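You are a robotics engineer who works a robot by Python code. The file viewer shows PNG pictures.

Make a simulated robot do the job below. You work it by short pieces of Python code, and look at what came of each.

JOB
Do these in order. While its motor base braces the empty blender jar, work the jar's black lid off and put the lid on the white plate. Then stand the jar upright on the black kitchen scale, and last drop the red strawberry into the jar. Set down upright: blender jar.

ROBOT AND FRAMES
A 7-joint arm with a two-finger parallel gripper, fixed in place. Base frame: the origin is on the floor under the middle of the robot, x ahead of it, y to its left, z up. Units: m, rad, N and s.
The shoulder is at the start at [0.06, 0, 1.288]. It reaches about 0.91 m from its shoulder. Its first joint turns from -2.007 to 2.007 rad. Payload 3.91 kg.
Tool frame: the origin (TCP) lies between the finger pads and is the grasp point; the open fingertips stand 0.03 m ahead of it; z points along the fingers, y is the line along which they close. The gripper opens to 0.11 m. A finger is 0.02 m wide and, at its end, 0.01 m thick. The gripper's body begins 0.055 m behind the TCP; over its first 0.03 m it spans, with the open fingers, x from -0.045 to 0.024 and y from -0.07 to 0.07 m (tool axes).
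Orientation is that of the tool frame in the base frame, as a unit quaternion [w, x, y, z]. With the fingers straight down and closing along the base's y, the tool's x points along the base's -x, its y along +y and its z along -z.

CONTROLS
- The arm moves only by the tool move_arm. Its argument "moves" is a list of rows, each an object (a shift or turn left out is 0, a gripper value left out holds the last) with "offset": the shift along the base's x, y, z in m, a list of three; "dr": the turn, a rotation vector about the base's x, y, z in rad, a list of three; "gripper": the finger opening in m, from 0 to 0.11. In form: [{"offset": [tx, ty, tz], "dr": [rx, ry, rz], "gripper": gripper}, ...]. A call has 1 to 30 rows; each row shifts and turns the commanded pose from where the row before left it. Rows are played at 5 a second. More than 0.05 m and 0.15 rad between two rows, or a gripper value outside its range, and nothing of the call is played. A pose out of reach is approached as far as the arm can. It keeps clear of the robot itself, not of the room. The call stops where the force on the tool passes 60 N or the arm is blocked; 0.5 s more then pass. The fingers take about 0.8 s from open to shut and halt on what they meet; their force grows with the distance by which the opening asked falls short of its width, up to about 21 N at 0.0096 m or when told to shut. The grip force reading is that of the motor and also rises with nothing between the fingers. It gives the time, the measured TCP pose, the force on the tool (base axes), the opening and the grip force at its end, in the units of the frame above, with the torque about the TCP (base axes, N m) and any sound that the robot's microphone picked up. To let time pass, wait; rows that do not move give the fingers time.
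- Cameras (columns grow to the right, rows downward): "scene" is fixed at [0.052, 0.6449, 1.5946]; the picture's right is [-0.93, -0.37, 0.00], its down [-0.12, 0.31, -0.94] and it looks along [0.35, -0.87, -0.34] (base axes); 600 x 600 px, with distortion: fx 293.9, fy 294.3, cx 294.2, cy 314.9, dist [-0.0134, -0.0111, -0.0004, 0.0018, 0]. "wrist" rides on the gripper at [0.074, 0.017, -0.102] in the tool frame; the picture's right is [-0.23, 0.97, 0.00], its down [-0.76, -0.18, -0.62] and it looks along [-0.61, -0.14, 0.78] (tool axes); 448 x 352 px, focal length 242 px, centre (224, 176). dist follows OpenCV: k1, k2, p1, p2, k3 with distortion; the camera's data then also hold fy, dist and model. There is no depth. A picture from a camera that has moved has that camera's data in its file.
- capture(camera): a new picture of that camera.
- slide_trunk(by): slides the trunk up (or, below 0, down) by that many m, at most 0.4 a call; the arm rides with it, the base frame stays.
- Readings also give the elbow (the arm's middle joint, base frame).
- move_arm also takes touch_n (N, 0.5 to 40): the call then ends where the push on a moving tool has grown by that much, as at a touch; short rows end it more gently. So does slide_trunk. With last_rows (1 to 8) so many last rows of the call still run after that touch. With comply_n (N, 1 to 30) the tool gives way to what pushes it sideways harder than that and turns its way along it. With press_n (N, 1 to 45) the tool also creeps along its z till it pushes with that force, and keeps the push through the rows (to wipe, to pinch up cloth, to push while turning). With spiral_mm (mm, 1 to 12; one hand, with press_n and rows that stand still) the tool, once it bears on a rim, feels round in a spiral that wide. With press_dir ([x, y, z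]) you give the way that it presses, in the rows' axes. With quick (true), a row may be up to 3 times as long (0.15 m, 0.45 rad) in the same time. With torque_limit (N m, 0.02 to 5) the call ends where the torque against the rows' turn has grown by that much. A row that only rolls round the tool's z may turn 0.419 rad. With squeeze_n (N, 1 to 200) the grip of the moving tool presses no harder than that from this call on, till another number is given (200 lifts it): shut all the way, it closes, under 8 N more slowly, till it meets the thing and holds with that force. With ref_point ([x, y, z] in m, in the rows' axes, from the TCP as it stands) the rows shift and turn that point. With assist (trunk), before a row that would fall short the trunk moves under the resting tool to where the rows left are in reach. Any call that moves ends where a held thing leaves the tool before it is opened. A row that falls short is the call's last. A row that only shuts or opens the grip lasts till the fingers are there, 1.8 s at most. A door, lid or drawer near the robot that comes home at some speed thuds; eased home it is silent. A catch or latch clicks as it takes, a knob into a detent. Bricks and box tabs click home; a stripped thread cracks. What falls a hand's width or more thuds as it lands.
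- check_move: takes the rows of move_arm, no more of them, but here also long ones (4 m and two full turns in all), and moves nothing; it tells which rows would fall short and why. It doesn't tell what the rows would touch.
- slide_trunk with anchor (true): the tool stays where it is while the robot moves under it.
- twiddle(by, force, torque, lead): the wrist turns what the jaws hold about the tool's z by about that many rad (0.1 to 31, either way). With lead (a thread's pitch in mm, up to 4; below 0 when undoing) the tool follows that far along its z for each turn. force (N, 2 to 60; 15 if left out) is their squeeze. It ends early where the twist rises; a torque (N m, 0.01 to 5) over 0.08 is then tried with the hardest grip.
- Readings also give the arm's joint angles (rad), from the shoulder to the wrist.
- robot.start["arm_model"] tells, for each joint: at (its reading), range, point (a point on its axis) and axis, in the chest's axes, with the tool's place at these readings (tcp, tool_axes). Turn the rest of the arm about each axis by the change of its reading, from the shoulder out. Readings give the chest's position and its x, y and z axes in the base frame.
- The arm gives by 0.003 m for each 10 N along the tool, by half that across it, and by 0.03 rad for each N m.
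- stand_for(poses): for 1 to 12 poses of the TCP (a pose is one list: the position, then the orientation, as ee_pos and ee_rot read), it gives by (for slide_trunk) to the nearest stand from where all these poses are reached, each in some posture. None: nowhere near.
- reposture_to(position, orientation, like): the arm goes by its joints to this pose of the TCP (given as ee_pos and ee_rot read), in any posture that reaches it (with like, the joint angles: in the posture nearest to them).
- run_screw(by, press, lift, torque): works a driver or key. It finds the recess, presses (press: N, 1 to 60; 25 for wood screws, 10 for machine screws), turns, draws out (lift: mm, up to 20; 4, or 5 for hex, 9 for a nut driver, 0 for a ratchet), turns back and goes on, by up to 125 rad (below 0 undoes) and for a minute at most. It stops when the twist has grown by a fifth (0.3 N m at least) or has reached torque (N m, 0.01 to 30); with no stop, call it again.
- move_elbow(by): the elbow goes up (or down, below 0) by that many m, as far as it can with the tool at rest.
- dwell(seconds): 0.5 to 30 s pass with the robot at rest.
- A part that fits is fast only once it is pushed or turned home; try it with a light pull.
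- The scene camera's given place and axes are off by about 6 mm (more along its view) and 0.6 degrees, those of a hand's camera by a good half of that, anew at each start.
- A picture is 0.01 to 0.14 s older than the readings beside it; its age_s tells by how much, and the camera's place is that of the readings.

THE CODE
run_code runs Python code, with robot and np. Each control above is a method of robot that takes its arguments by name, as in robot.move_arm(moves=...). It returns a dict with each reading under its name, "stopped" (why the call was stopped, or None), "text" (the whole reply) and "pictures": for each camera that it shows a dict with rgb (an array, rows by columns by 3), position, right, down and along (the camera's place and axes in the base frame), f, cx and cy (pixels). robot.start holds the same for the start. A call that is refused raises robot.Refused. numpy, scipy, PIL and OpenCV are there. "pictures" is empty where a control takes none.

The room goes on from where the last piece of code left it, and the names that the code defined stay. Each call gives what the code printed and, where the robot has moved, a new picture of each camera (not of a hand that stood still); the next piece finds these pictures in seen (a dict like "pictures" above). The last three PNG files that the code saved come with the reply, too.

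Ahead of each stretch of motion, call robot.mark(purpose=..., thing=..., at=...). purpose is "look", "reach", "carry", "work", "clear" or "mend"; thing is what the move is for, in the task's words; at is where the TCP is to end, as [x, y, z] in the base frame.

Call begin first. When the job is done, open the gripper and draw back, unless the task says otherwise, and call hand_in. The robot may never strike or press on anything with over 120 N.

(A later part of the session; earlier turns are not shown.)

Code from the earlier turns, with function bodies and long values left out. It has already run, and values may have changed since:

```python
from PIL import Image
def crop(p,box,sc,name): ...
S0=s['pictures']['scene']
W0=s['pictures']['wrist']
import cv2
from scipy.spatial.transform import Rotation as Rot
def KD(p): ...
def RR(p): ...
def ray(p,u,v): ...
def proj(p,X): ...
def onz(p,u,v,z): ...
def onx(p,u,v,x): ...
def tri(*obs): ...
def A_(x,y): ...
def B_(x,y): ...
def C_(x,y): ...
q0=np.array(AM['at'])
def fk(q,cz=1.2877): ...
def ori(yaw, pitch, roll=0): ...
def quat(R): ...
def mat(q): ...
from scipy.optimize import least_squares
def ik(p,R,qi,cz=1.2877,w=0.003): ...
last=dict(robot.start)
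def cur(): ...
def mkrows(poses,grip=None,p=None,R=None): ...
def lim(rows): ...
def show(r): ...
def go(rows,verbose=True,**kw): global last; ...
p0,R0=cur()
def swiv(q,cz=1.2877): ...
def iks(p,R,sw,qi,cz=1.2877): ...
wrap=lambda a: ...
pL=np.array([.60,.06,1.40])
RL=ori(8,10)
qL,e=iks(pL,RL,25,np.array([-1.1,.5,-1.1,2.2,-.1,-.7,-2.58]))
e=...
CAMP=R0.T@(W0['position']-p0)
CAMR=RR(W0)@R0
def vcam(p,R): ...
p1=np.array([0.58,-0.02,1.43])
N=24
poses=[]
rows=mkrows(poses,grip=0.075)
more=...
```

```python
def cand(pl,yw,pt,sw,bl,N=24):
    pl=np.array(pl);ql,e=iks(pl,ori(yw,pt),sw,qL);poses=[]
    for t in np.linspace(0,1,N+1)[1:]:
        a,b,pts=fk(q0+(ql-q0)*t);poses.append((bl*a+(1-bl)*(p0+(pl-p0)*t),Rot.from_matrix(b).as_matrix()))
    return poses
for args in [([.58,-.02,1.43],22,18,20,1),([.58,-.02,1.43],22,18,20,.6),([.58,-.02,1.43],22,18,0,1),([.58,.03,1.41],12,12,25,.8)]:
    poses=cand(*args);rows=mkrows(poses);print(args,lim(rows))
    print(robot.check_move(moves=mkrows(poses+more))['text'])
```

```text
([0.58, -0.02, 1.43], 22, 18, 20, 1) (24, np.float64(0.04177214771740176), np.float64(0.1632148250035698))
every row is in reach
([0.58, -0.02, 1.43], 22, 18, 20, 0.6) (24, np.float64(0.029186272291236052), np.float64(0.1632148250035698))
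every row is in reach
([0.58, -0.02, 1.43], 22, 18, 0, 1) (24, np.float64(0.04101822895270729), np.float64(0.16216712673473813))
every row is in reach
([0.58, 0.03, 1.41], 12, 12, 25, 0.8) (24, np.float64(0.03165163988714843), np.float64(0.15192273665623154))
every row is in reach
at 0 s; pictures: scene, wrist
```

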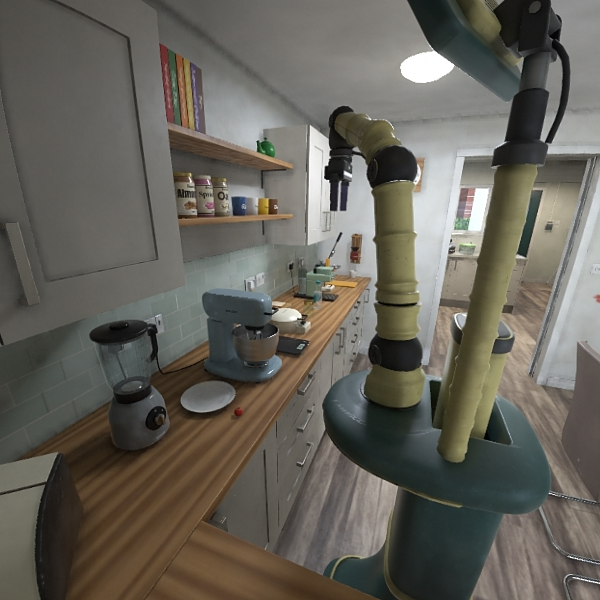

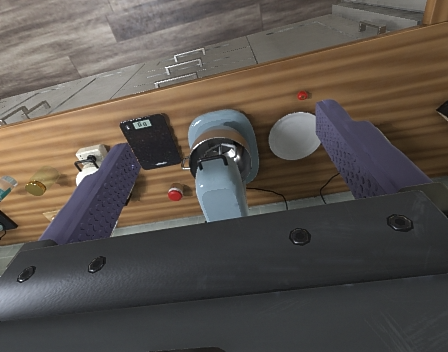

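```python
poses=cand([.58,-.02,1.43],22,18,20,.6,N=28);rows=mkrows(poses);print(lim(rows), max(p[0][0] for p in poses))
robot.mark(purpose='reach',thing="blender jar's black lid",at=[.58,-.02,1.43])
r=go(rows)
```

```text
(28, np.float64(0.025024981458203574), np.float64(0.13989143518080951)) 0.5854599402391967
clock: 6.8
ee_pos: [0.5796, -0.0201, 1.4302]
ee_rot: [-0.112, 0.794, 0.157, 0.577]
ft_force: [0.3, 0.1, -0.1]
torque: [0.0, -0.01, 0.01]
finger_gap: 0.11
grasp_force: 0.1
joint angles: [1.41, 0.654, 1.6, 2.136, -2.878, 0.188, -0.937]
elbow: [0.1337, -0.2271, 1.5956]
joints allow a turn about the tool's z of: [5.585, -1.92]
trunk travel left (down, up): [-0.873, 0.117]
chest position: [-0.0004, -0.0008, 1.2872]
chest axes: [[1.0, 0.0, -0.0001], [0.0, 1.0, 0.0002], [0.0001, -0.0002, 1.0]]
at 7 s; pictures: scene, wrist
```

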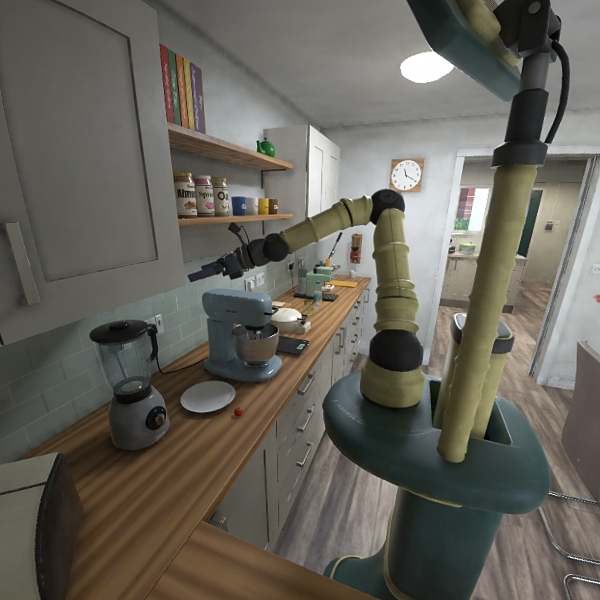

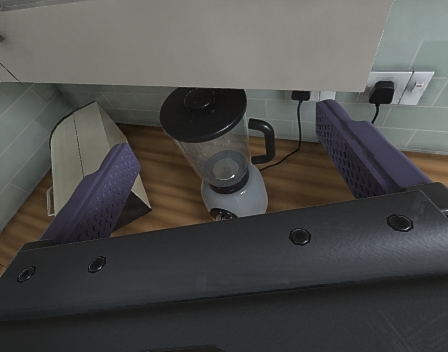

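```python
S1=seen['scene'];W1=seen['wrist'];print({k:v for k,v in W1.items() if k!='rgb'}); print(S1['position'],S1['along'])
def avg(cam,n=4):
    ps=[robot.capture(camera=cam)['pictures'][cam] for _ in range(n)]
    p=dict(ps[-1]);p['rgb']=np.mean([np.asarray(q['rgb'],float) for q in ps],0);return p
def crop(p,box,sc,name,g=1.0,pts=None):
    a=(np.clip(np.asarray(p['rgb'],float)/255,0,1)**g*255).astype(np.uint8)
    im=Image.fromarray(a).crop(box)
    im=im.resize((int(im.width*sc),int(im.height*sc)),Image.BICUBIC)
    if pts is not None:
        a=np.array(im)
        for u,v in proj(p,pts):
            cv2.circle(a,(int(round((u+.5-box[0])*sc)),int(round((v+.5-box[1])*sc))),1,(0,255,0),-1)
        im=Image.fromarray(a)
    im.save(name)
    return lambda x,y:(p,box[0]+x/sc-.5,box[1]+y/sc-.5)
a_=crop(W1,(145,75,295,225),7,'a.png',.65)
b_=crop(S1,(175,205,305,305),8,'b.png',.7)
```

```text
{'position': array([ 0.5175, -0.0629,  1.5312]), 'right': array([ 0.3015, -0.9295, -0.2124]), 'down': array([-0.8328, -0.1483, -0.5334]), 'along': array([ 0.4643,  0.3377, -0.8188]), 'f': 241.9, 'cx': 224.0, 'cy': 176.0, 'age_s': 0.025}
[0.052  0.6449 1.5946] [ 0.3473 -0.8749 -0.3376]
at 7 s; pictures: a.png, b.png
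```

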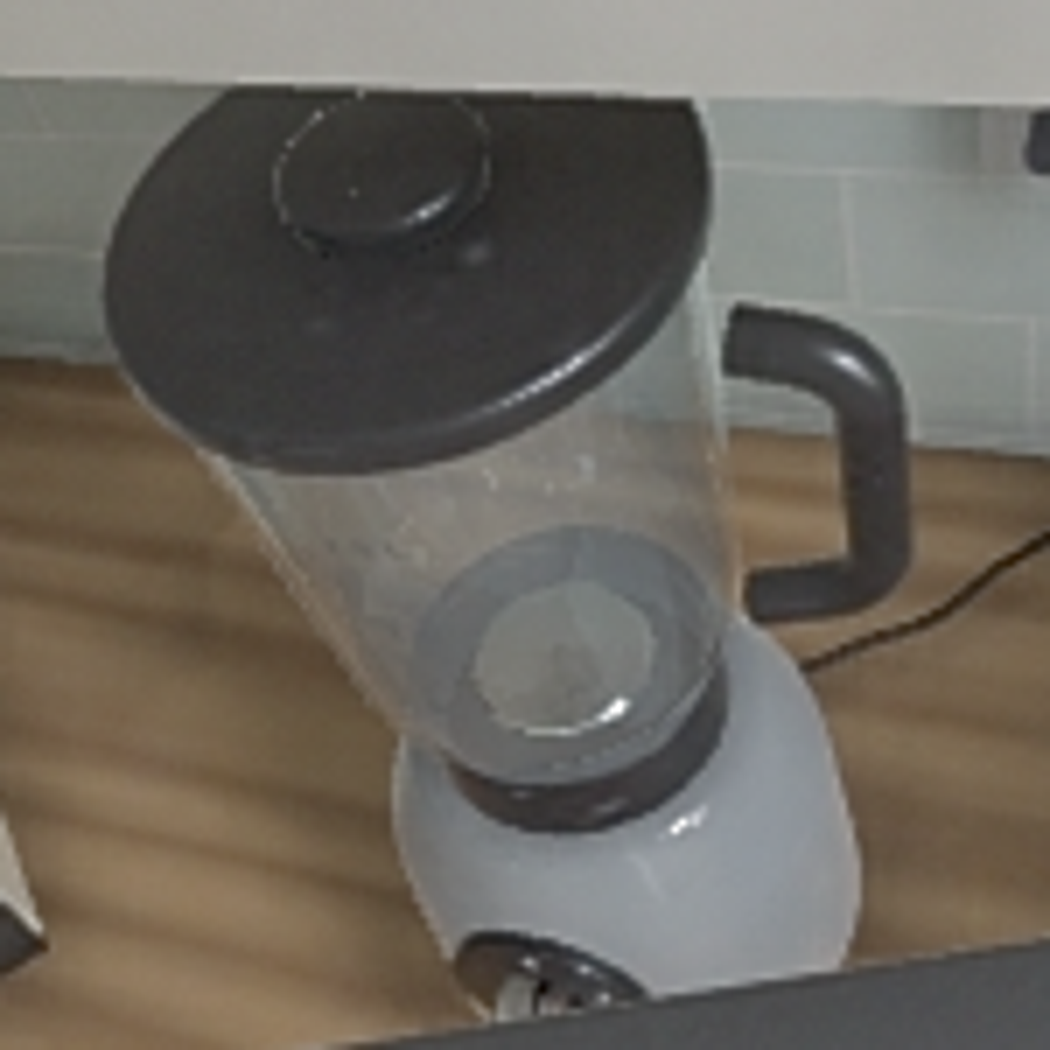

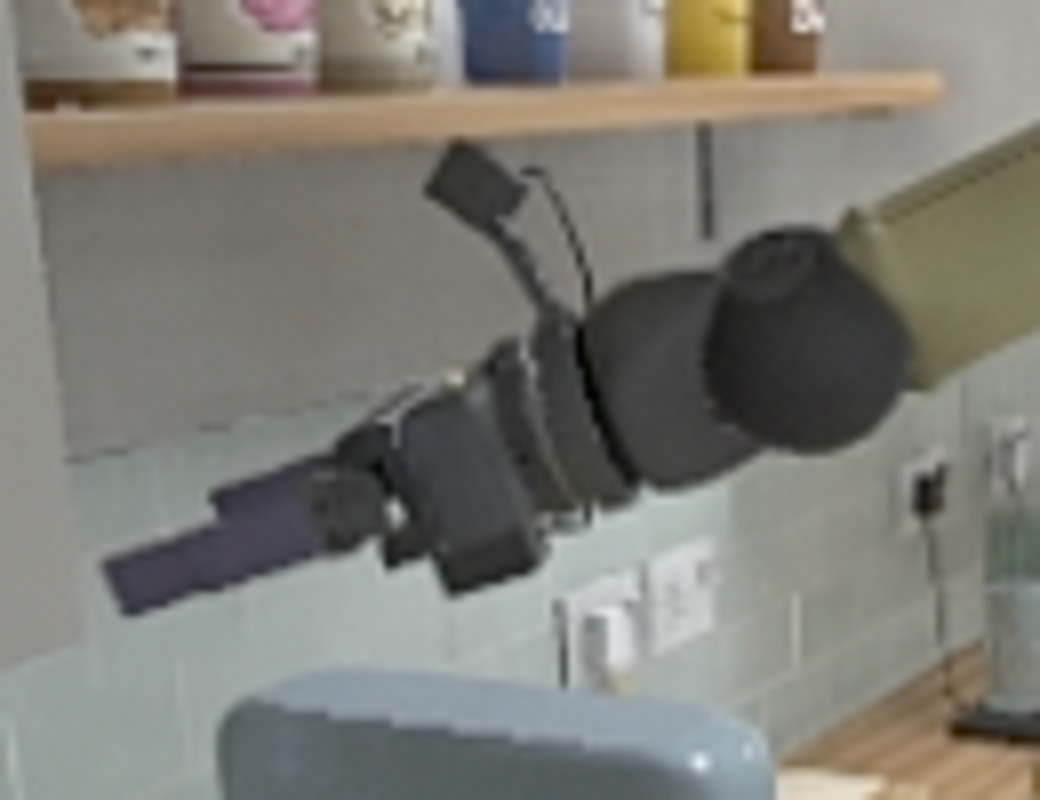

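```python
D_=lambda x,y:(S0,80+x/9-.5,305+y/9-.5)
print('knob top',tri(a_(382,160),D_(350,172)))
print('jar floor',tri(a_(563,657),D_(466,730)))
print('lid',tri(a_(405,228),D_(347,230)))
print('handle top root',tri(a_(730,340),D_(608,222)))
print('handle top bend',tri(a_(855,372),D_(655,222)))
print('handle low bend',tri(a_(870,580),D_(675,440)))
print('handle low root',tri(a_(748,595),D_(630,490)))
print('cupb corner',tri((W1,365,92),(S0,184.5,285)))
for z in (1.36,1.37,1.38):print(z,onz(W1,365,92,z),onz(W1,20,82,z),onz(*a_(500,92),z),onz(S0,184.5,285,z),onz(S0,4,344,z))
p,R=cur()
tp=[p+R@np.array(v) for v in [[.01,-.055,.03],[-.01,-.055,.03],[.01,-.065,.03],[-.01,-.065,.03],[.01,.055,.03],[-.01,.055,.03],CAMP,[0,0,-.205],[-.045,0,-.055],[-.045,0,-.085],[.024,0,-.055]]]
b_=crop(S1,(175,205,305,305),8,'b.png',.7,tp)
crop(W1,(90,80,370,190),4,'a.png',.7,tp[:6])
```

```text
knob top (array([0.7872, 0.1214, 1.2952]), [0.0022, 0.0022])
jar floor (array([0.7872, 0.1228, 1.0951]), [0.0025, 0.0025])
lid (array([0.7896, 0.1236, 1.275 ]), [0.0039, 0.0039])
handle top root (array([0.7774, 0.0425, 1.252 ]), [0.0011, 0.0011])
handle top bend (array([0.784 , 0.0165, 1.24  ]), [0.0006, 0.0006])
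handle low bend (array([0.7885, 0.0195, 1.1548]), [0.0016, 0.0016])
handle low root (array([0.7785, 0.0512, 1.1529]), [0.0005, 0.0005])
cupb corner (array([ 0.7327, -0.0968,  1.3596]), [0.0031, 0.0031])
1.36 [ 0.7275 -0.0974  1.36  ] [0.7288 0.404  1.36  ] [0.728  0.0545 1.36  ] [ 0.7396 -0.1011  1.36  ] [0.7453 0.3928 1.36  ]
1.37 [ 0.7153 -0.0954  1.37  ] [0.7164 0.3767 1.37  ] [0.7157 0.0476 1.37  ] [ 0.7103 -0.0693  1.37  ] [0.7158 0.4035 1.37  ]
1.38 [ 0.703  -0.0934  1.38  ] [0.7041 0.3494 1.38  ] [0.7034 0.0408 1.38  ] [ 0.681  -0.0375  1.38  ] [0.6862 0.4143 1.38  ]
at 7 s; pictures: b.png, a.png
```

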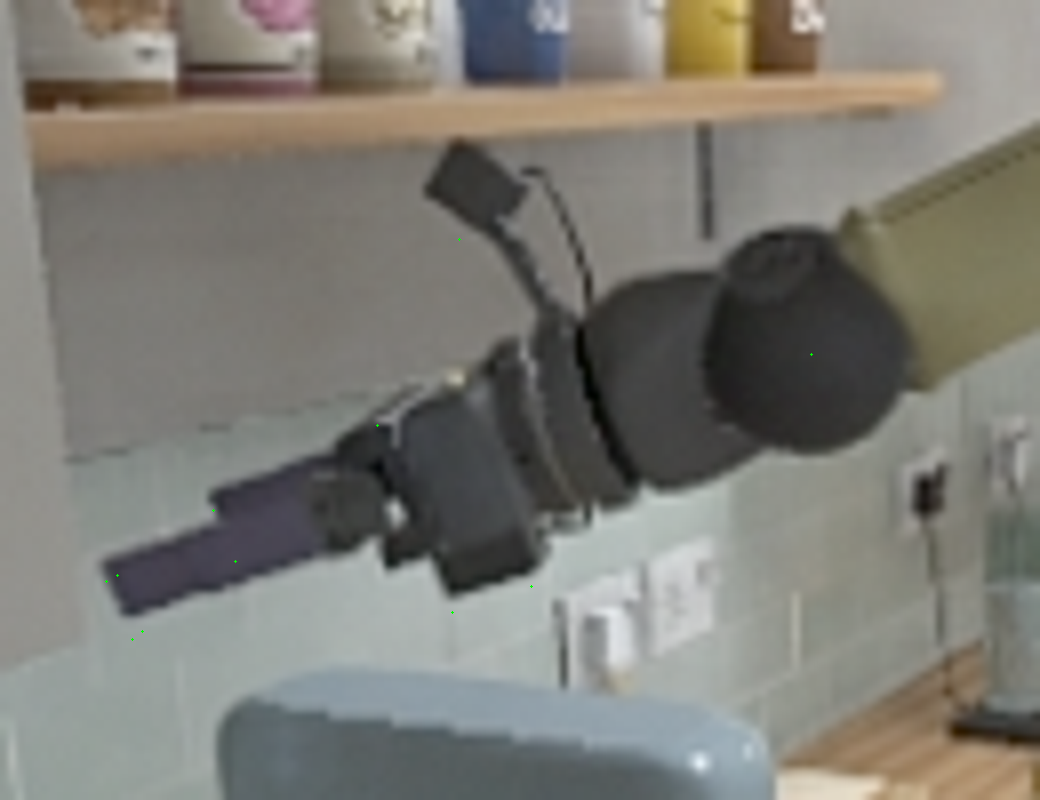

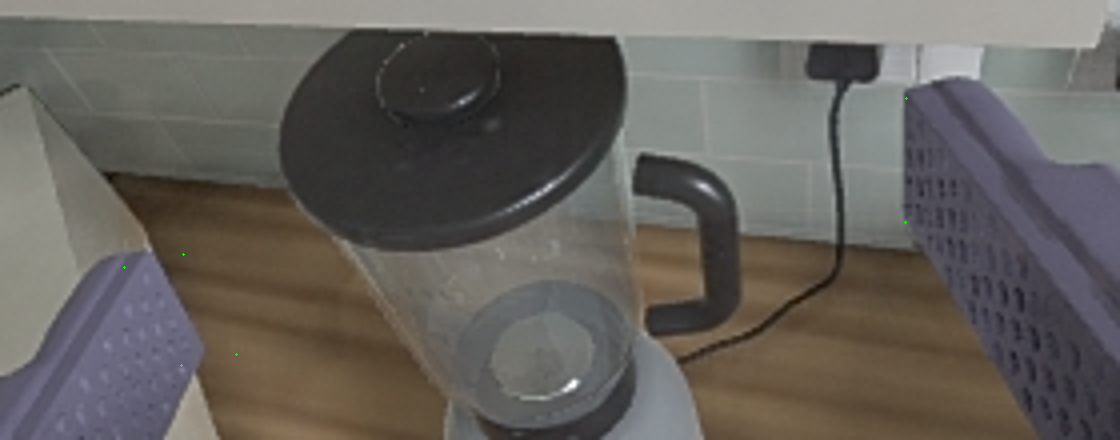

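```python
qc=np.array(last['joint angles']);pc,Rc=cur()
for pl,yw,pt,sw in [([.66,.095,1.32],12,12,20),([.66,.095,1.32],12,12,10),([.64,.085,1.33],15,12,15)]:
    pl=np.array(pl);ql,e=iks(pl,ori(yw,pt),sw,qL);print(ql)
    for t in np.linspace(0,1,11):
        a,b,pts=fk(qc+(ql-qc)*t);print('  ',round(t,1),a,b[:,2],b[:,0],pts[3])
def seg(pa,Ra,pb,Rb,n):
    rv=Rot.from_matrix(Rb@Ra.T).as_rotvec();pa=np.array(pa,float);pb=np.array(pb,float)
    return [(pa+(pb-pa)*t,Rot.from_rotvec(rv*t).as_matrix()@Ra) for t in np.linspace(0,1,n+1)[1:]]
for yw in (-10,0,10,20):
    Rg=ori(yw,12);pg=np.array([.787,.122,1.29])-.018*Rg[:,2];pp=pg-.1*Rg[:,2]
    ps=seg(pc,Rc,pp,Rg,8)+seg(pp,Rg,pg,Rg,3)+seg(pg,Rg,[.64,-.06,1.3],Rg,4)+seg([.64,-.06,1.3],Rg,[.68,-.11,.96],ori(yw-10,20),6)+seg([.68,-.11,.96],ori(yw-10,20),[.68,0,1.2],ori(10,10),5)+seg([.68,0,1.2],ori(10,10),[.775,.017,1.2],ori(10,10),2)
    c=robot.check_move(moves=mkrows(ps));print(yw,c)
```

```text
[-0.6361  0.5845 -0.6557  2.1156 -0.2624 -0.8925 -2.6621]
   0.0 [ 0.5803 -0.0205  1.4311] [ 0.8816  0.356  -0.3098] [0.286  0.1192 0.9508] [ 0.1345 -0.2264  1.5969]
   0.1 [0.5814 0.0079 1.3492] [ 0.7567  0.4151 -0.5051] [0.5048 0.1201 0.8549] [ 0.1799 -0.211   1.5935]
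   0.2 [0.5709 0.0383 1.2835] [ 0.6122  0.4729 -0.6337] [0.6638 0.128  0.7369] [ 0.2204 -0.1873  1.5904]
   0.3 [0.5579 0.0662 1.235 ] [ 0.4883  0.5193 -0.7014] [0.7666 0.1288 0.6291] [ 0.2547 -0.1564  1.5878]
   0.4 [0.5501 0.0892 1.2018] [ 0.4144  0.5492 -0.7257] [0.8235 0.1133 0.5559] [ 0.2815 -0.12    1.5859]
   0.5 [0.5519 0.1059 1.1817] [ 0.4046  0.5587 -0.724 ] [0.8424 0.0803 0.5328] [ 0.3002 -0.0796  1.585 ]
   0.6 [0.5648 0.1154 1.1743] [ 0.4592  0.5426 -0.7034] [0.8233 0.0373 0.5663] [ 0.3103 -0.0369  1.585 ]
   0.7 [0.5873 0.1177 1.1813] [ 0.5667  0.4967 -0.6573] [ 0.758  -0.0016  0.6523] [0.3116 0.0064 1.5861]
   0.8 [0.6153 0.1138 1.2063] [ 0.7063  0.421  -0.5692] [ 0.6347 -0.0204  0.7725] [0.3043 0.0486 1.5883]
   0.9 [0.6424 0.1056 1.2524] [ 0.8483  0.3206 -0.4215] [ 0.447  -0.0067  0.8945] [0.2888 0.0882 1.5915]
   1.0 [0.66  0.095 1.32 ] [ 0.9568  0.2034 -0.2079] [0.2034 0.0432 0.9781] [0.2658 0.1236 1.5956]
[-0.4083  0.5184 -0.3519  2.1156 -0.1883 -0.8557 -2.8706]
   0.0 [ 0.5803 -0.0205  1.4311] [ 0.8816  0.356  -0.3098] [0.286  0.1192 0.9508] [ 0.1345 -0.2264  1.5969]
   0.1 [0.5805 0.0081 1.3594] [ 0.7677  0.4132 -0.4898] [0.4814 0.1324 0.8664] [ 0.1743 -0.2109  1.5958]
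   0.2 [0.5715 0.0388 1.3031] [ 0.6385  0.4739 -0.6065] [0.6217 0.1469 0.7693] [ 0.2096 -0.189   1.5948]
   0.3 [0.5612 0.0681 1.2626] [ 0.5289  0.5281 -0.6644] [0.7114 0.1511 0.6864] [ 0.2396 -0.1618  1.5943]
   0.4 [0.5559 0.0936 1.2359] [ 0.4647  0.5694 -0.6781] [0.7595 0.1374 0.6358] [ 0.2636 -0.1304  1.5942]
   0.5 [0.5593 0.1136 1.2208] [ 0.4585  0.5912 -0.6636] [0.772  0.1049 0.6269] [ 0.2811 -0.0962  1.5948]
   0.6 [0.5723 0.1264 1.2158] [ 0.5099  0.5859 -0.6298] [0.7477 0.0602 0.6613] [ 0.2918 -0.0603  1.596 ]
   0.7 [0.5933 0.1309 1.2216] [ 0.6078  0.5463 -0.5763] [0.6802 0.0162 0.7328] [ 0.2957 -0.0239  1.598 ]
   0.8 [0.6186 0.1266 1.2398] [ 0.7326  0.4682 -0.4941] [ 0.5638 -0.0105  0.8259] [0.2931 0.0118 1.6006]
   0.9 [0.6429 0.1142 1.2725] [ 0.8585  0.3522 -0.3728] [ 0.3998 -0.0045  0.9166] [0.2843 0.0456 1.604 ]
   1.0 [0.66  0.095 1.32 ] [ 0.9568  0.2034 -0.2079] [0.2034 0.0432 0.9781] [0.2697 0.0766 1.608 ]
[-0.5293  0.4985 -0.5573  2.1768 -0.3486 -0.9187 -2.7142]
   0.0 [ 0.5803 -0.0205  1.4311] [ 0.8816  0.356  -0.3098] [0.286  0.1192 0.9508] [ 0.1345 -0.2264  1.5969]
   0.1 [0.5786 0.0086 1.3514] [ 0.7568  0.4147 -0.5053] [0.4962 0.1388 0.8571] [ 0.1767 -0.2095  1.5958]
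   0.2 [0.5658 0.0384 1.289 ] [ 0.6137  0.4718 -0.633 ] [0.6462 0.1605 0.7461] [ 0.2136 -0.1856  1.5949]
   0.3 [0.551  0.0655 1.2444] [ 0.4912  0.52   -0.6988] [0.7417 0.1709 0.6486] [ 0.2443 -0.1558  1.5946]
   0.4 [0.5415 0.0881 1.2154] [ 0.4175  0.5556 -0.7191] [0.7938 0.1621 0.5861] [ 0.2678 -0.1218  1.5949]
   0.5 [0.5416 0.1049 1.1997] [ 0.4064  0.5746 -0.7104] [0.8101 0.133  0.571 ] [ 0.2839 -0.085   1.596 ]
   0.6 [0.5525 0.1151 1.1961] [ 0.4581  0.5711 -0.6811] [0.7897 0.0902 0.6068] [ 0.2923 -0.0469  1.598 ]
   0.7 [0.5727 0.118  1.2054] [ 0.5616  0.5388 -0.6279] [0.7245 0.0464 0.6877] [ 0.293  -0.0089  1.6008]
   0.8 [0.5981 0.1134 1.2298] [ 0.6965  0.474  -0.5387] [0.6045 0.0171 0.7964] [0.2866 0.0275 1.6045]
   0.9 [0.623  0.102  1.2713] [ 0.835   0.3774 -0.4004] [0.4262 0.0166 0.9045] [0.2734 0.0611 1.6089]
   1.0 [0.64  0.085 1.33 ] [ 0.9448  0.2532 -0.2079] [0.2008 0.0538 0.9781] [0.2543 0.0907 1.614 ]
-10 {'stopped': None, 'text': 'would fall short: row 17, 18, 19, 20, 21, 22, 23, 24, 25, 26, 27, 28 (row 17: joint 5 at its end (1 is at the shoulder); short by 0.049 m and 0.035 rad; another posture of the arm reaches the last pose; with assist the robot looks for a place from which the rows are in reach)', 'would fall short': 'row 17, 18, 19, 20, 21, 22, 23, 24, 25, 26, 27, 28 (row 17: joint 5 at its end (1 is at the shoulder); short by 0.049 m and 0.035 rad; another posture of the arm reaches the last pose; with assist the robot looks for a place from which the rows are in reach)', 'pictures': {}}
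0 {'stopped': None, 'text': 'would fall short: row 17, 18, 19, 20, 21, 22, 23, 24, 25, 26, 27, 28 (row 17: joint 5 at its end (1 is at the shoulder); short by 0.053 m and 0.035 rad; another posture of the arm reaches the last pose; with assist the robot looks for a place from which the rows are in reach)', 'would fall short': 'row 17, 18, 19, 20, 21, 22, 23, 24, 25, 26, 27, 28 (row 17: joint 5 at its end (1 is at the shoulder); short by 0.053 m and 0.035 rad; another posture of the arm reaches the last pose; with assist the robot looks for a place from which the rows are in reach)', 'pictures': {}}
10 {'stopped': None, 'text': "would fall short: row 18, 19, 20, 21, 22, 23, 24, 25, 26, 27, 28 (row 18: the arm would meet the robot's body; short by 0.039 m and 0.017 rad; another posture of the arm reaches the last pose; with assist the robot looks for a place from which the rows are in reach)", 'would fall short': "row 18, 19, 20, 21, 22, 23, 24, 25, 26, 27, 28 (row 18: the arm would meet the robot's body; short by 0.039 m and 0.017 rad; another posture of the arm reaches the last pose; with assist the robot looks for a place from which the rows are in reach)", 'pictures': {}}
20 {'stopped': None, 'text': "would fall short: row 19, 20, 21, 22, 23, 24, 25, 26, 27, 28 (row 19: the arm would meet the robot's body; short by 0.015 m and 0.017 rad; another posture of the arm reaches the last pose; with assist the robot looks for a place from which the rows are in reach)", 'would fall short': "row 19, 20, 21, 22, 23, 24, 25, 26, 27, 28 (row 19: the arm would meet the robot's body; short by 0.015 m and 0.017 rad; another posture of the arm reaches the last pose; with assist the robot looks for a place from which the rows are in reach)", 'pictures': {}}
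at 7 s; pictures: scene, wrist
```

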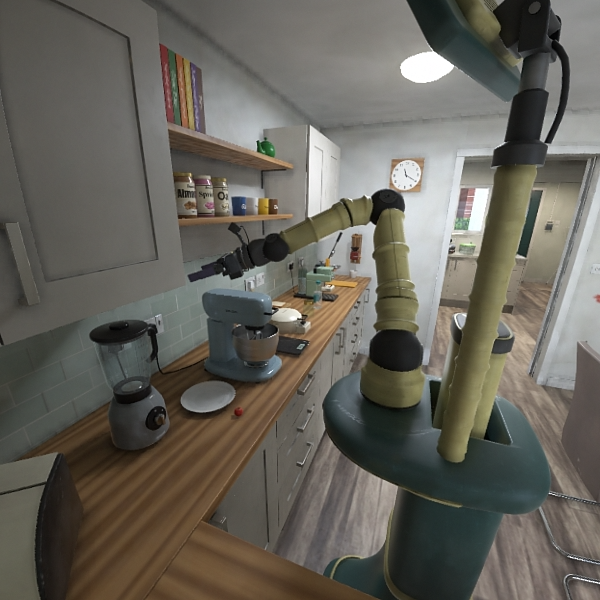

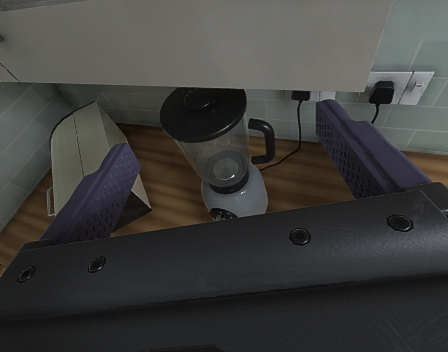

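```python
for pl,yw,pt,sw in [([.63,.09,1.31],5,20,20),([.63,.09,1.31],5,25,20),([.63,.09,1.31],5,28,22),([.63,.09,1.31],0,25,25),([.63,.10,1.31],0,22,25),([.63,.09,1.31],5,33,25)]:
    pl=np.array(pl);ql,e=iks(pl,ori(yw,pt),sw,qL)
    d=(pl-pc)/np.linalg.norm(pl-pc);offs=[];xs=[];zs=[]
    for t in np.linspace(0,1,41):
        a,b,pts=fk(qc+(ql-qc)*t);offs.append(np.linalg.norm(np.cross(a-pc,d)));zs.append(a[2])
        xs.append(max((a+b@np.array([0,sg*.065,.03]))[0] for sg in(-1,1)))
    print(pl,yw,pt,sw,ql,round(max(offs),3),round(max(xs),3),round(min(zs),3),proj(vcam(pl,ori(yw,pt)),[[.787,.122,1.296]]))
```

```text
[0.63 0.09 1.31] 5 20 20 [-0.7671  0.5219 -0.7305  2.1799 -0.1536 -0.6831 -2.6959] 0.144 0.664 1.165 [[194.505   36.3591]]
[0.63 0.09 1.31] 5 25 20 [-0.7829  0.5015 -0.7555  2.1421 -0.261  -0.55   -2.6092] 0.142 0.663 1.166 [[189.5021  20.3834]]
[0.63 0.09 1.31] 5 28 22 [-0.8286  0.5113 -0.8237  2.1164 -0.3962 -0.4856 -2.4656] 0.148 0.662 1.16 [[186.2303  10.2773]]
[0.63 0.09 1.31] 0 25 25 [-0.91    0.5551 -0.8838  2.133  -0.1754 -0.5023 -2.5629] 0.157 0.657 1.146 [[174.6974  26.0563]]
[0.63 0.1  1.31] 0 22 25 [-0.9225  0.5693 -0.8639  2.1479 -0.0603 -0.5641 -2.6469] 0.16 0.658 1.144 [[188.6072  32.5543]]
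[0.63 0.09 1.31] 5 33 25 [-0.8844  0.5306 -0.9159  2.0687 -0.6992 -0.4059 -2.1535] 0.157 0.661 1.153 [[180.2506  -7.587 ]]
at 7 s; pictures: none, as the robot has not moved
```

```python
def jp(qa,qb):
    pa,pb=fk(qa)[0],fk(qb)[0];d=(pb-pa)/np.linalg.norm(pb-pa);offs=[];xs=[];zs=[]
    for t in np.linspace(0,1,41):
        a,b,pts=fk(qa+(qb-qa)*t);offs.append(np.linalg.norm(np.cross(a-pa,d)));zs.append(a[2])
        xs.append(max((a+b@np.array([0,sg*.065,.03]))[0] for sg in(-1,1)))
    return 'off %.3f xmax %.3f sink %.3f'%(max(offs),max(xs),min(pa[2],pb[2])-min(zs))
q2,e=iks(np.array([.66,.10,1.315]),ori(10,12),20,qL);print(q2)
for pl,yw,pt,sw in [([.6,.02,1.39],22,22,-25),([.61,.03,1.37],22,22,-10),([.62,.05,1.35],20,20,-5),([.62,.05,1.33],18,22,0),([.62,.05,1.33],18,25,-10),([.62,.05,1.33],22,25,-20),([.63,.06,1.32],22,18,-10),([.66,.075,1.315],22,12,0)]:
    ql,e=iks(np.array(pl),ori(yw,pt),sw,np.array([.3,.4,.4,2.1,-1,-.6,-2.6]))
    print(pl,yw,pt,sw,ql,jp(qc,ql),'|',jp(ql,q2))
```

```text
[-0.6574  0.5946 -0.6458  2.1173 -0.1824 -0.8764 -2.7002]
[0.6, 0.02, 1.39] 22 22 -25 [ 1.0712  0.4259  1.1674  2.1353 -0.4701 -0.2903 -3.1734] off 0.040 xmax 0.650 sink 0.022 | off 0.071 xmax 0.700 sink 0.056
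[0.61, 0.03, 1.37] 22 22 -10 [ 0.5765  0.3076  0.5566  2.1365 -0.764  -0.4772 -2.7594] off 0.065 xmax 0.660 sink 0.056 | off 0.037 xmax 0.700 sink 0.022
[0.62, 0.05, 1.35] 20 20 -5 [ 0.2531  0.3344  0.2535  2.1597 -0.5733 -0.5943 -2.8598] off 0.083 xmax 0.669 sink 0.067 | off 0.027 xmax 0.700 sink 0.015
[0.62, 0.05, 1.33] 18 22 0 [ 0.0229  0.3524 -0.      2.1744 -0.5516 -0.6254 -2.8094] off 0.087 xmax 0.667 sink 0.076 | off 0.018 xmax 0.700 sink 0.011
[0.62, 0.05, 1.33] 18 25 -10 [ 0.4043  0.3728  0.469   2.1501 -0.4029 -0.4638 -3.0482] off 0.062 xmax 0.666 sink 0.035 | off 0.040 xmax 0.700 sink 0.032
[0.62, 0.05, 1.33] 22 25 -20 [ 0.6943  0.4632  0.8134  2.1338 -0.3524 -0.3955 -3.2522] off 0.049 xmax 0.670 sink 0.007 | off 0.065 xmax 0.700 sink 0.058
[0.63, 0.06, 1.32] 22 18 -10 [ 0.356   0.4475  0.4003  2.1622 -0.4847 -0.6767 -3.0404] off 0.080 xmax 0.681 sink 0.034 | off 0.039 xmax 0.700 sink 0.036
[0.66, 0.075, 1.315] 22 12 0 [ 0.0002  0.5162 -0.      2.0948 -0.4965 -0.8786 -2.8925] off 0.115 xmax 0.712 sink 0.063 | off 0.018 xmax 0.712 sink 0.018
at 7 s; pictures: none, as the robot has not moved
```

```python
for pm,ym,tm in [([.60,.0,1.41],40,30),([.60,.01,1.40],45,25),([.60,.0,1.42],30,35),([.61,.02,1.39],35,35)]:
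  for yw in (12,):
    Rg=ori(yw,12);pg=np.array([.787,.122,1.29])-.018*Rg[:,2];pp=pg-.1*Rg[:,2]
    ps=seg(pc,Rc,pm,ori(ym,tm),4)+seg(pm,ori(ym,tm),pp,Rg,8)+seg(pp,Rg,pg,Rg,2)+seg(pg,Rg,[.66,-.06,1.3],Rg,3)+seg([.66,-.06,1.3],Rg,[.68,-.11,.96],ori(yw-10,20),5)+seg([.68,-.11,.96],ori(yw-10,20),[.68,0,1.2],ori(10,10),3)+seg([.68,0,1.2],ori(10,10),[.775,.017,1.2],ori(10,10),2)
    c=robot.check_move(moves=mkrows(ps));print(pm,ym,tm,yw,c['text'])
```

```text
[0.6, 0.0, 1.41] 40 30 12 would fall short: row 20, 21, 22, 23, 24, 25, 26, 27 (row 20: the arm would meet the robot's body; short by 0.052 m and 0.035 rad; another posture of the arm reaches the last pose; with assist the robot looks for a place from which the rows are in reach)
[0.6, 0.01, 1.4] 45 25 12 would fall short: row 20, 21, 22, 23, 24, 25, 26, 27 (row 20: the arm would meet the robot's body; short by 0.054 m and 0.035 rad; another posture of the arm reaches the last pose; with assist the robot looks for a place from which the rows are in reach)
[0.6, 0.0, 1.42] 30 35 12 would fall short: row 20, 21, 22, 23, 24, 25, 26, 27 (row 20: the arm would meet the robot's body; short by 0.054 m and 0.035 rad; another posture of the arm reaches the last pose; with assist the robot looks for a place from which the rows are in reach)
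[0.61, 0.02, 1.39] 35 35 12 would fall short: row 20, 21, 22, 23, 24, 25, 26, 27 (row 20: the arm would meet the robot's body; short by 0.052 m and 0.035 rad; another posture of the arm reaches the last pose; with assist the robot looks for a place from which the rows are in reach)
at 7 s; pictures: scene, wrist
```

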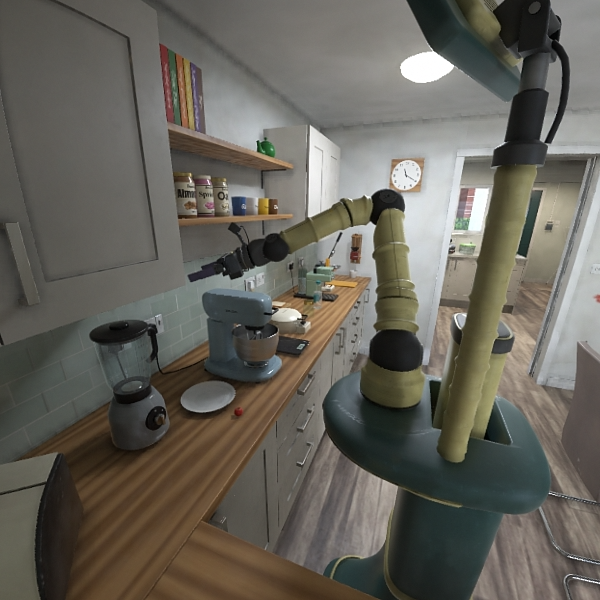

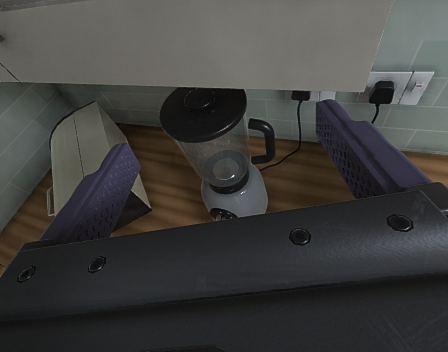

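```python
pB=np.array([.65,.10,1.315]);RB=ori(10,13)
q2,e=iks(pB,RB,24,qL);print(q2)
for pl,yw,pt,sw in [([.605,.03,1.35],22,26,-12),([.605,.03,1.34],22,25,-10),([.605,.03,1.35],22,28,-15),([.605,.03,1.35],20,30,-13),([.605,.03,1.34],19,29,-10)]:
    ql,e=iks(np.array(pl),ori(yw,pt),sw,np.array([.3,.4,.4,2.1,-1,-.6,-2.6]))
    print(pl,yw,pt,sw,ql,jp(qc,ql),'|',jp(ql,q2))
```

```text
[-0.7555  0.6121 -0.7702  2.147  -0.2229 -0.8807 -2.6119]
[0.605, 0.03, 1.35] 22 26 -12 [ 0.6254  0.3345  0.6278  2.1454 -0.7435 -0.4037 -2.8047] off 0.048 xmax 0.654 sink 0.037 | off 0.056 xmax 0.690 sink 0.044
[0.605, 0.03, 1.34] 22 25 -10 [ 0.5305  0.3398  0.5105  2.1667 -0.7221 -0.4761 -2.8208] off 0.053 xmax 0.655 sink 0.041 | off 0.052 xmax 0.690 sink 0.041
[0.605, 0.03, 1.35] 22 28 -15 [ 0.7212  0.3555  0.7563  2.1273 -0.7217 -0.3184 -2.8447] off 0.040 xmax 0.654 sink 0.026 | off 0.064 xmax 0.690 sink 0.053
[0.605, 0.03, 1.35] 20 30 -13 [ 0.6564  0.3287  0.6938  2.1175 -0.7119 -0.2765 -2.8029] off 0.039 xmax 0.652 sink 0.030 | off 0.058 xmax 0.690 sink 0.048
[0.605, 0.03, 1.34] 19 29 -10 [ 0.5234  0.3207  0.5364  2.1449 -0.6555 -0.3533 -2.8297] off 0.045 xmax 0.651 sink 0.037 | off 0.052 xmax 0.690 sink 0.042
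at 7 s; pictures: none, as the robot has not moved
```

```python
pA=np.array([.605,.03,1.34]);RA=ori(19,29)
qA,e=iks(pA,RA,-10,np.array([.3,.4,.4,2.1,-1,-.6,-2.6]))
robot.mark(purpose='reach',thing="blender jar's black lid",at=pB.tolist())
last=robot.reposture_to(position=pA.tolist(),orientation=quat(RA),like=qA.tolist());print(last['text'])
if last['stopped'] is None and np.abs(np.array(last['joint angles'])-qA).max()<0.3:
    last=robot.reposture_to(position=pB.tolist(),orientation=quat(RB),like=q2.tolist());print(last['text'])
```

```text
clock: 10.8
ee_pos: [0.6048, 0.0292, 1.3405]
ee_rot: [-0.084, 0.85, 0.144, 0.5]
ft_force: [0.3, -0.2, 0.4]
torque: [0.0, 0.02, 0.0]
finger_gap: 0.11
grasp_force: 0.0
joint angles: [0.478, 0.312, 0.478, 2.143, -0.7, -0.363, -2.777]
elbow: [0.2013, -0.0516, 1.6479]
trunk travel left (down, up): [-0.873, 0.117]
chest position: [-0.0006, -0.0005, 1.2875]
chest axes: [[1.0, 0.0, 0.0], [0.0, 1.0, -0.0001], [0.0, 0.0001, 1.0]]
clock: 14.3
ee_pos: [0.6498, 0.1022, 1.3142]
ee_rot: [-0.054, 0.78, 0.07, 0.62]
ft_force: [0.0, -0.9, -1.1]
torque: [0.01, 0.02, 0.04]
finger_gap: 0.11
grasp_force: 0.1
joint angles: [-0.773, 0.621, -0.792, 2.149, -0.227, -0.885, -2.597]
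elbow: [0.2561, 0.1539, 1.5886]
trunk travel left (down, up): [-0.873, 0.117]
chest position: [-0.0005, -0.0004, 1.2876]
chest axes: [[1.0, 0.0, -0.0001], [0.0, 1.0, -0.0002], [0.0001, 0.0002, 1.0]]
at 14 s; pictures: scene, wrist
```

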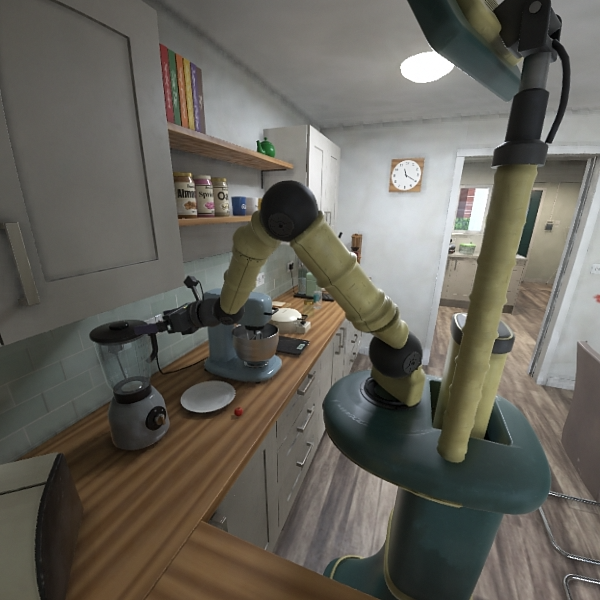

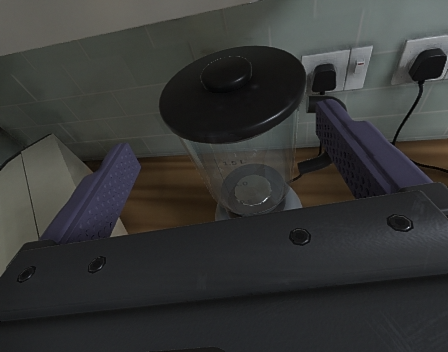

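```python
S2=avg('scene');W2=avg('wrist');T2=cur();T1=(pc,Rc)
e_=crop(W2,(150,35,360,225),5,'a.png',.55)
f_=crop(W2,(190,45,265,105),13,'b.png',.45)
g_=crop(S2,(110,265,250,355),8,'c.png',.55)
```

```text
at 14 s; pictures: a.png, b.png, c.png
```

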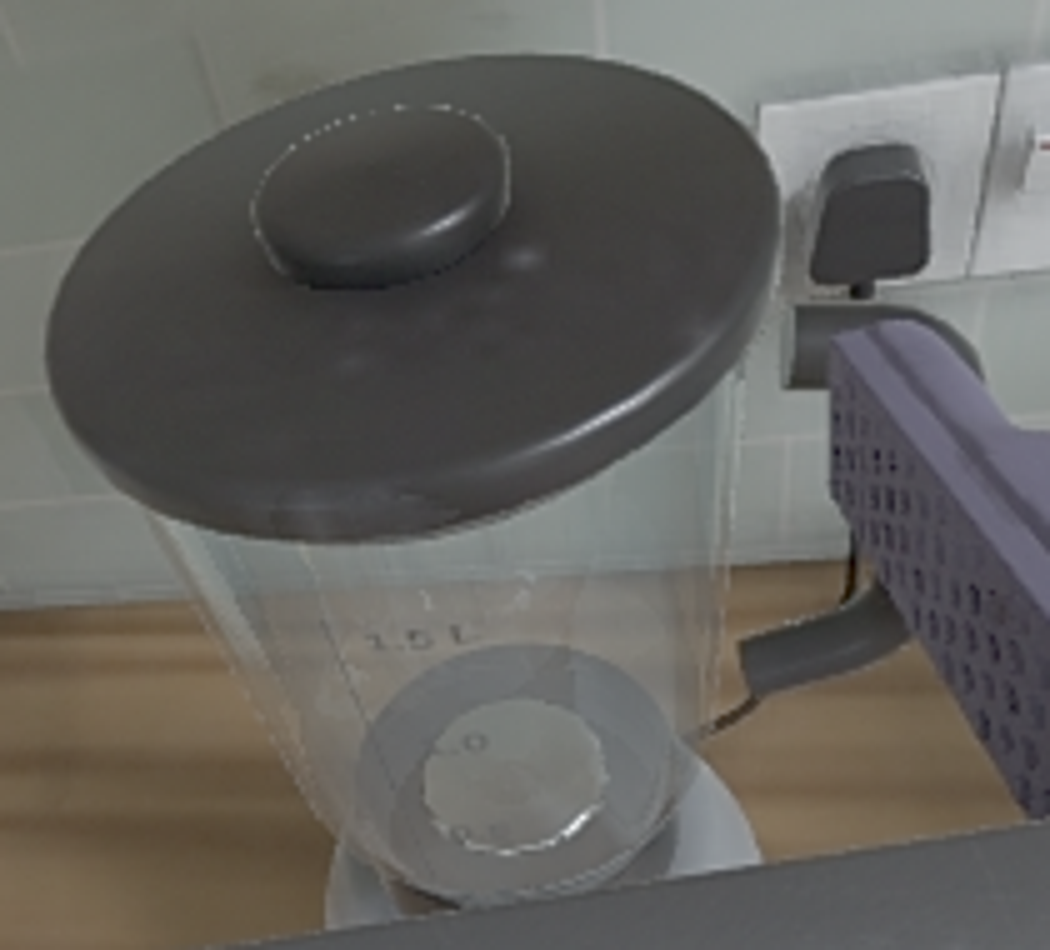

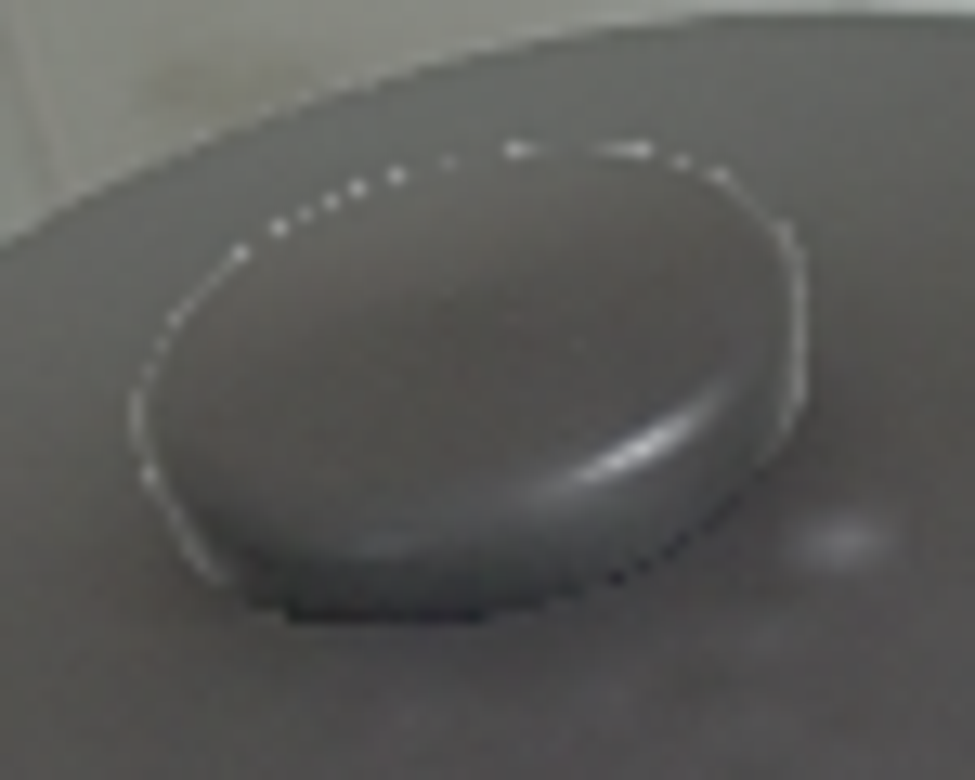

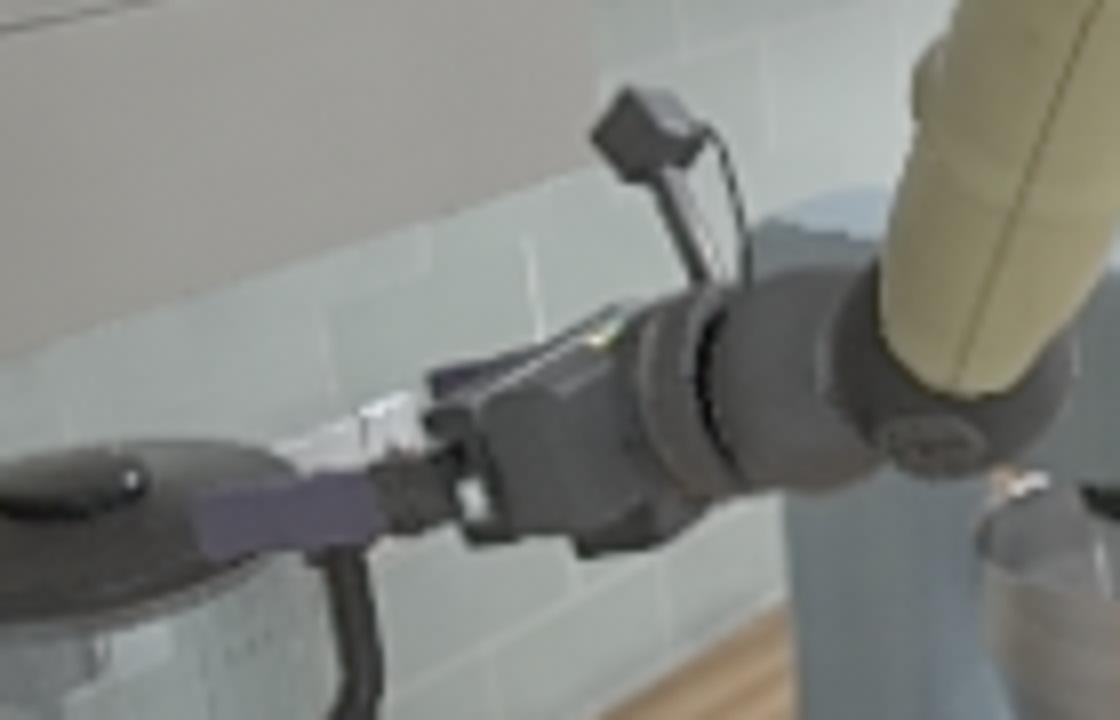

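```python
a_=lambda x,y:(W1,145+x/7-.5,75+y/7-.5)
b_=lambda x,y:(S1,175+x/8-.5,205+y/8-.5)
h_=lambda x,y:(W1,90+x/4-.5,80+y/4-.5)
def adj(p,d):
    M=RR(p);U,_,V=np.linalg.svd(M);M=U@V
    q=dict(p);q['position']=np.array(p['position'])+M.T@d[:3];M2=Rot.from_rotvec(d[3:]).as_matrix().T@M
    q['right'],q['down'],q['along']=M2;return q
iss=lambda p:'dist' in p
PTS={'straw':[A_(843,558),C_(757,238)],'disp':[B_(555,483),C_(356,310)],
 'cup':[(W1,364.5,91.7),(S0,184.5,285)],
 'floor':[a_(563,657),D_(466,730),e_(516,776)],
 'hlow':[a_(748,595),e_(745,670)],'htop':[a_(730,340),e_(789,347)]}
tl=lambda T,v:T[0]+T[1]@np.array(v)
FING=[(T1,[.01,-.055,.03],h_(150,252)),(T1,[-.01,-.055,.03],h_(204,352)),(T2,[.01,.055,.03],e_(831,338)),(T2,[-.01,.055,.03],e_(831,497)),
 (T1,[.01,-.065,.03],b_(103,565)),(T1,[-.01,-.065,.03],b_(127,616)),(T1,[.01,.065,.03],b_(209,495)),(T1,[0,0,-.205],b_(808,350)),
 (T2,[.01,-.065,.03],g_(192,503)),(T2,[-.01,-.065,.03],g_(207,560))]
CIR={'lidtop':[e_(*v) for v in [(47,350),(70,275),(150,187),(250,120),(400,66),(520,53),(620,65),(710,110),(765,170)]]+[a_(*v) for v in [(104,290),(125,210),(180,135),(700,125)]]+[D_(*v) for v in [(86,270),(130,215),(230,165),(450,135),(550,143)]],
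 'lidbot':[e_(*v) for v in [(120,492),(200,528),(320,543),(450,527),(570,482),(680,405),(745,340)]]+[a_(*v) for v in [(180,432),(250,466),(340,474),(470,450),(590,385),(670,310)]]+[D_(*v) for v in [(130,325),(230,340),(350,333),(480,298),(570,250)]],
 'ktop':[f_(*v) for v in [(138,410),(175,320),(240,253),(357,188),(515,148),(640,148),(720,175),(785,232)]]+[a_(*v) for v in [(276,180),(290,140),(325,108),(455,103),(483,135)]],
 'kbot':[f_(*v) for v in [(215,580),(300,620),(400,626),(480,620),(615,582),(700,535),(790,425)]]+[a_(*v) for v in [(300,238),(345,258),(410,250),(465,215)]],
 'floor':[e_(*v) for v in [(423,780),(450,725),(525,698),(590,725),(608,780),(580,827),(510,854),(450,835)]]+[a_(*v) for v in [(473,665),(510,600),(580,580),(640,605),(653,650),(615,712),(545,735),(490,710)]]}
C0={'lidtop':[1.277,.073],'lidbot':[1.268,.073],'ktop':[1.294,.024],'kbot':[1.283,.024],'floor':[1.095,.03]}
def solve():
    pk=list(PTS);ck=list(CIR)
    x0=np.r_[np.zeros(13),.787,.122,np.concatenate([C0[k] for k in ck]),np.concatenate([tri(*PTS[k])[0] for k in pk])]
    def f(x,rep=False):
        cam=lambda p:adj(p,x[6:12] if iss(p) else x[:6])
        r=[x[:6]/[.002,.002,.004,.005,.005,.005],x[6:12]/[.004,.004,.008,.008,.008,.008],[x[12]/.001]]
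        for T,v,(p,u,w) in FING:
            v=np.array(v);v[1]+=np.sign(v[1])*x[12]
            r.append((proj(cam(p),tl(T,v))[0]-[u,w])/.8)
            if rep:print('f',r[-1])
        for i,k in enumerate(ck):
            z,rad=x[15+2*i:17+2*i];rr=[]
            for p,u,w in CIR[k]:
                c=cam(p);X=onz(c,u,w,z);d=X[:2]-x[13:15];d/=np.linalg.norm(d);Y=np.r_[x[13:15]+rad*d,z]
                a,b=proj(c,[Y,Y+1e-4*np.r_[-d[1],d[0],0]]);t=(b-a)/np.linalg.norm(b-a)
                rr.append(((a[0]-u)*t[1]-(a[1]-w)*t[0])/.7)
            r.append(rr)
            if rep:print(k,round(z,4),round(rad,4),np.round(rr,1))
        o=15+2*len(ck)
        for i,k in enumerate(pk):
            X=x[o+3*i:o+3*i+3];rr=np.concatenate([(proj(cam(p),X)[0]-[u,w])/.7 for p,u,w in PTS[k]]);r.append(rr)
            if rep:print(k,X,np.round(rr,1))
        return np.concatenate(r)
    s_=least_squares(f,x0,x_scale=.01,loss='soft_l1');f(s_.x,True)
    sd=np.sqrt(np.diag(np.linalg.inv(s_.jac.T@s_.jac)))
    print('wrist',s_.x[:6],'scene',s_.x[6:12],s_.x[12],'axis',s_.x[13:15],sd[13:25]);return s_.x
X=solve()
cal=lambda p:adj(p,X[6:12] if iss(p) else X[:6])
cc=lambda o:(cal(o[0]),o[1],o[2])
```

```text
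f [-0.1916 -0.1478]
f [1.2135 1.521 ]
f [-0.1924 -0.7023]
f [-0.1821  0.0707]
f [-0.3479  0.3396]
f [-0.0732  1.336 ]
f [ 0.9951 -0.6124]
f [-0.3579 -0.9985]
f [-1.7121 -0.0151]
f [-0.2984  0.2999]
lidtop 1.2763 0.0709 [ 0.3 -0.6 -1.   0.4  1.4  1.2  0.3 -2.1 -0.3  0.3 -0.3 -0.4  0.6  0.8
 -0.2  0.7 -0.4 -0.4]
lidbot 1.2662 0.072 [ 0.5  0.2  0.4  0.5 -0.5 -2.4 -0.8  0.4  0.8  0.4  0.2 -0.5  0.  -0.4
 -0.   0.5  0.1 -0.7]
ktop 1.2903 0.0239 [-0.3 -0.7  0.   0.4  0.3  0.3 -0.2  0.6 -0.1  0.   0.1 -1.7  0.5]
kbot 1.2809 0.0234 [-0.5 -0.3 -0.5 -0.   0.5  0.6  0.3  0.3 -0.  -0.1 -0.2]
floor 1.0914 0.0294 [-0.5 -0.1  0.1 -0.1  0.  -0.1  0.  -0.4  0.2  0.4  0.   0.2 -0.1  0.1
  0.6  0.3]
straw [ 0.5471 -0.0792  0.9207] [0.2 0.1 0.1 0.2]
disp [ 0.5184 -0.6355  0.9296] [-0.1 -0.  -0.  -0. ]
cup [ 0.731 -0.096  1.355] [-0.1 -0.2  0.5  0.5]
floor [0.7905 0.1212 1.0882] [ 0.6  0.2 -0.3 -0.4 -0.3  0.2]
hlow [0.786  0.0529 1.1422] [ 0.   0.2 -0.  -0.1]
htop [0.7883 0.0457 1.242 ] [-0.2 -0.5  0.2  0.3]
wrist [0.0011 0.0001 0.0075 0.0028 0.0021 0.0025] scene [-0.0015  0.0015 -0.0029 -0.0031  0.0051 -0.0038] 0.0007319132925792852 axis [0.7899 0.1213] [0.0016 0.0005 0.0012 0.0007 0.0014 0.0011 0.0011 0.0005 0.0013 0.0008
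 0.0022 0.0004]
at 14 s; pictures: none, as the robot has not moved
```

```python
for z in (1.352,1.355,1.358):print(z,onz(cal(W1),200,87.8,z),onz(cal(W2),0,54.5,z),onz(cal(W2),250,2,z))
KN=np.array([.790,.1213,1.2825]);Rg=ori(2,9)
pg=KN-.020*Rg[:,2]+.01*Rg[:,0];print(pg)
p,R=cur()
pm=pg+np.array([-.06,-.002,.008])
ps=seg(p,R,pm,Rg,5)
ps2=seg(pm,Rg,pg+[0,0,.003],Rg,6)
print(robot.check_move(moves=mkrows(ps+ps2))['text'])
robot.mark(purpose='reach',thing="blender jar's black lid",at=pg.tolist())
r=go(mkrows(ps+ps2,grip=.066),touch_n=5)
```

```text
1.352 [0.7341 0.0769 1.352 ] [0.7512 0.292  1.352 ] [0.7463 0.0864 1.352 ]
1.355 [0.7304 0.0745 1.355 ] [0.7409 0.279  1.355 ] [0.7363 0.0854 1.355 ]
1.358 [0.7267 0.0721 1.358 ] [0.7307 0.266  1.358 ] [0.7264 0.0845 1.358 ]
[0.7718 0.1207 1.2955]
every row is in reach
clock: 19.9
ee_pos: [0.7723, 0.1184, 1.2996]
ee_rot: [-0.012, 0.761, 0.013, 0.649]
ft_force: [-0.6, -0.6, -1.3]
torque: [0.0, 0.01, -0.01]
finger_gap: 0.0655
grasp_force: 0.0
joint angles: [-0.712, 0.906, -0.787, 1.691, 0.017, -0.656, -2.55]
elbow: [0.3178, 0.1902, 1.5059]
joints allow a turn about the tool's z of: [6.283, -2.269]
trunk travel left (down, up): [-0.873, 0.117]
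chest position: [-0.0005, -0.0005, 1.2876]
chest axes: [[1.0, 0.0, -0.0001], [0.0, 1.0, -0.0001], [0.0001, 0.0001, 1.0]]
at 20 s; pictures: scene, wrist
```

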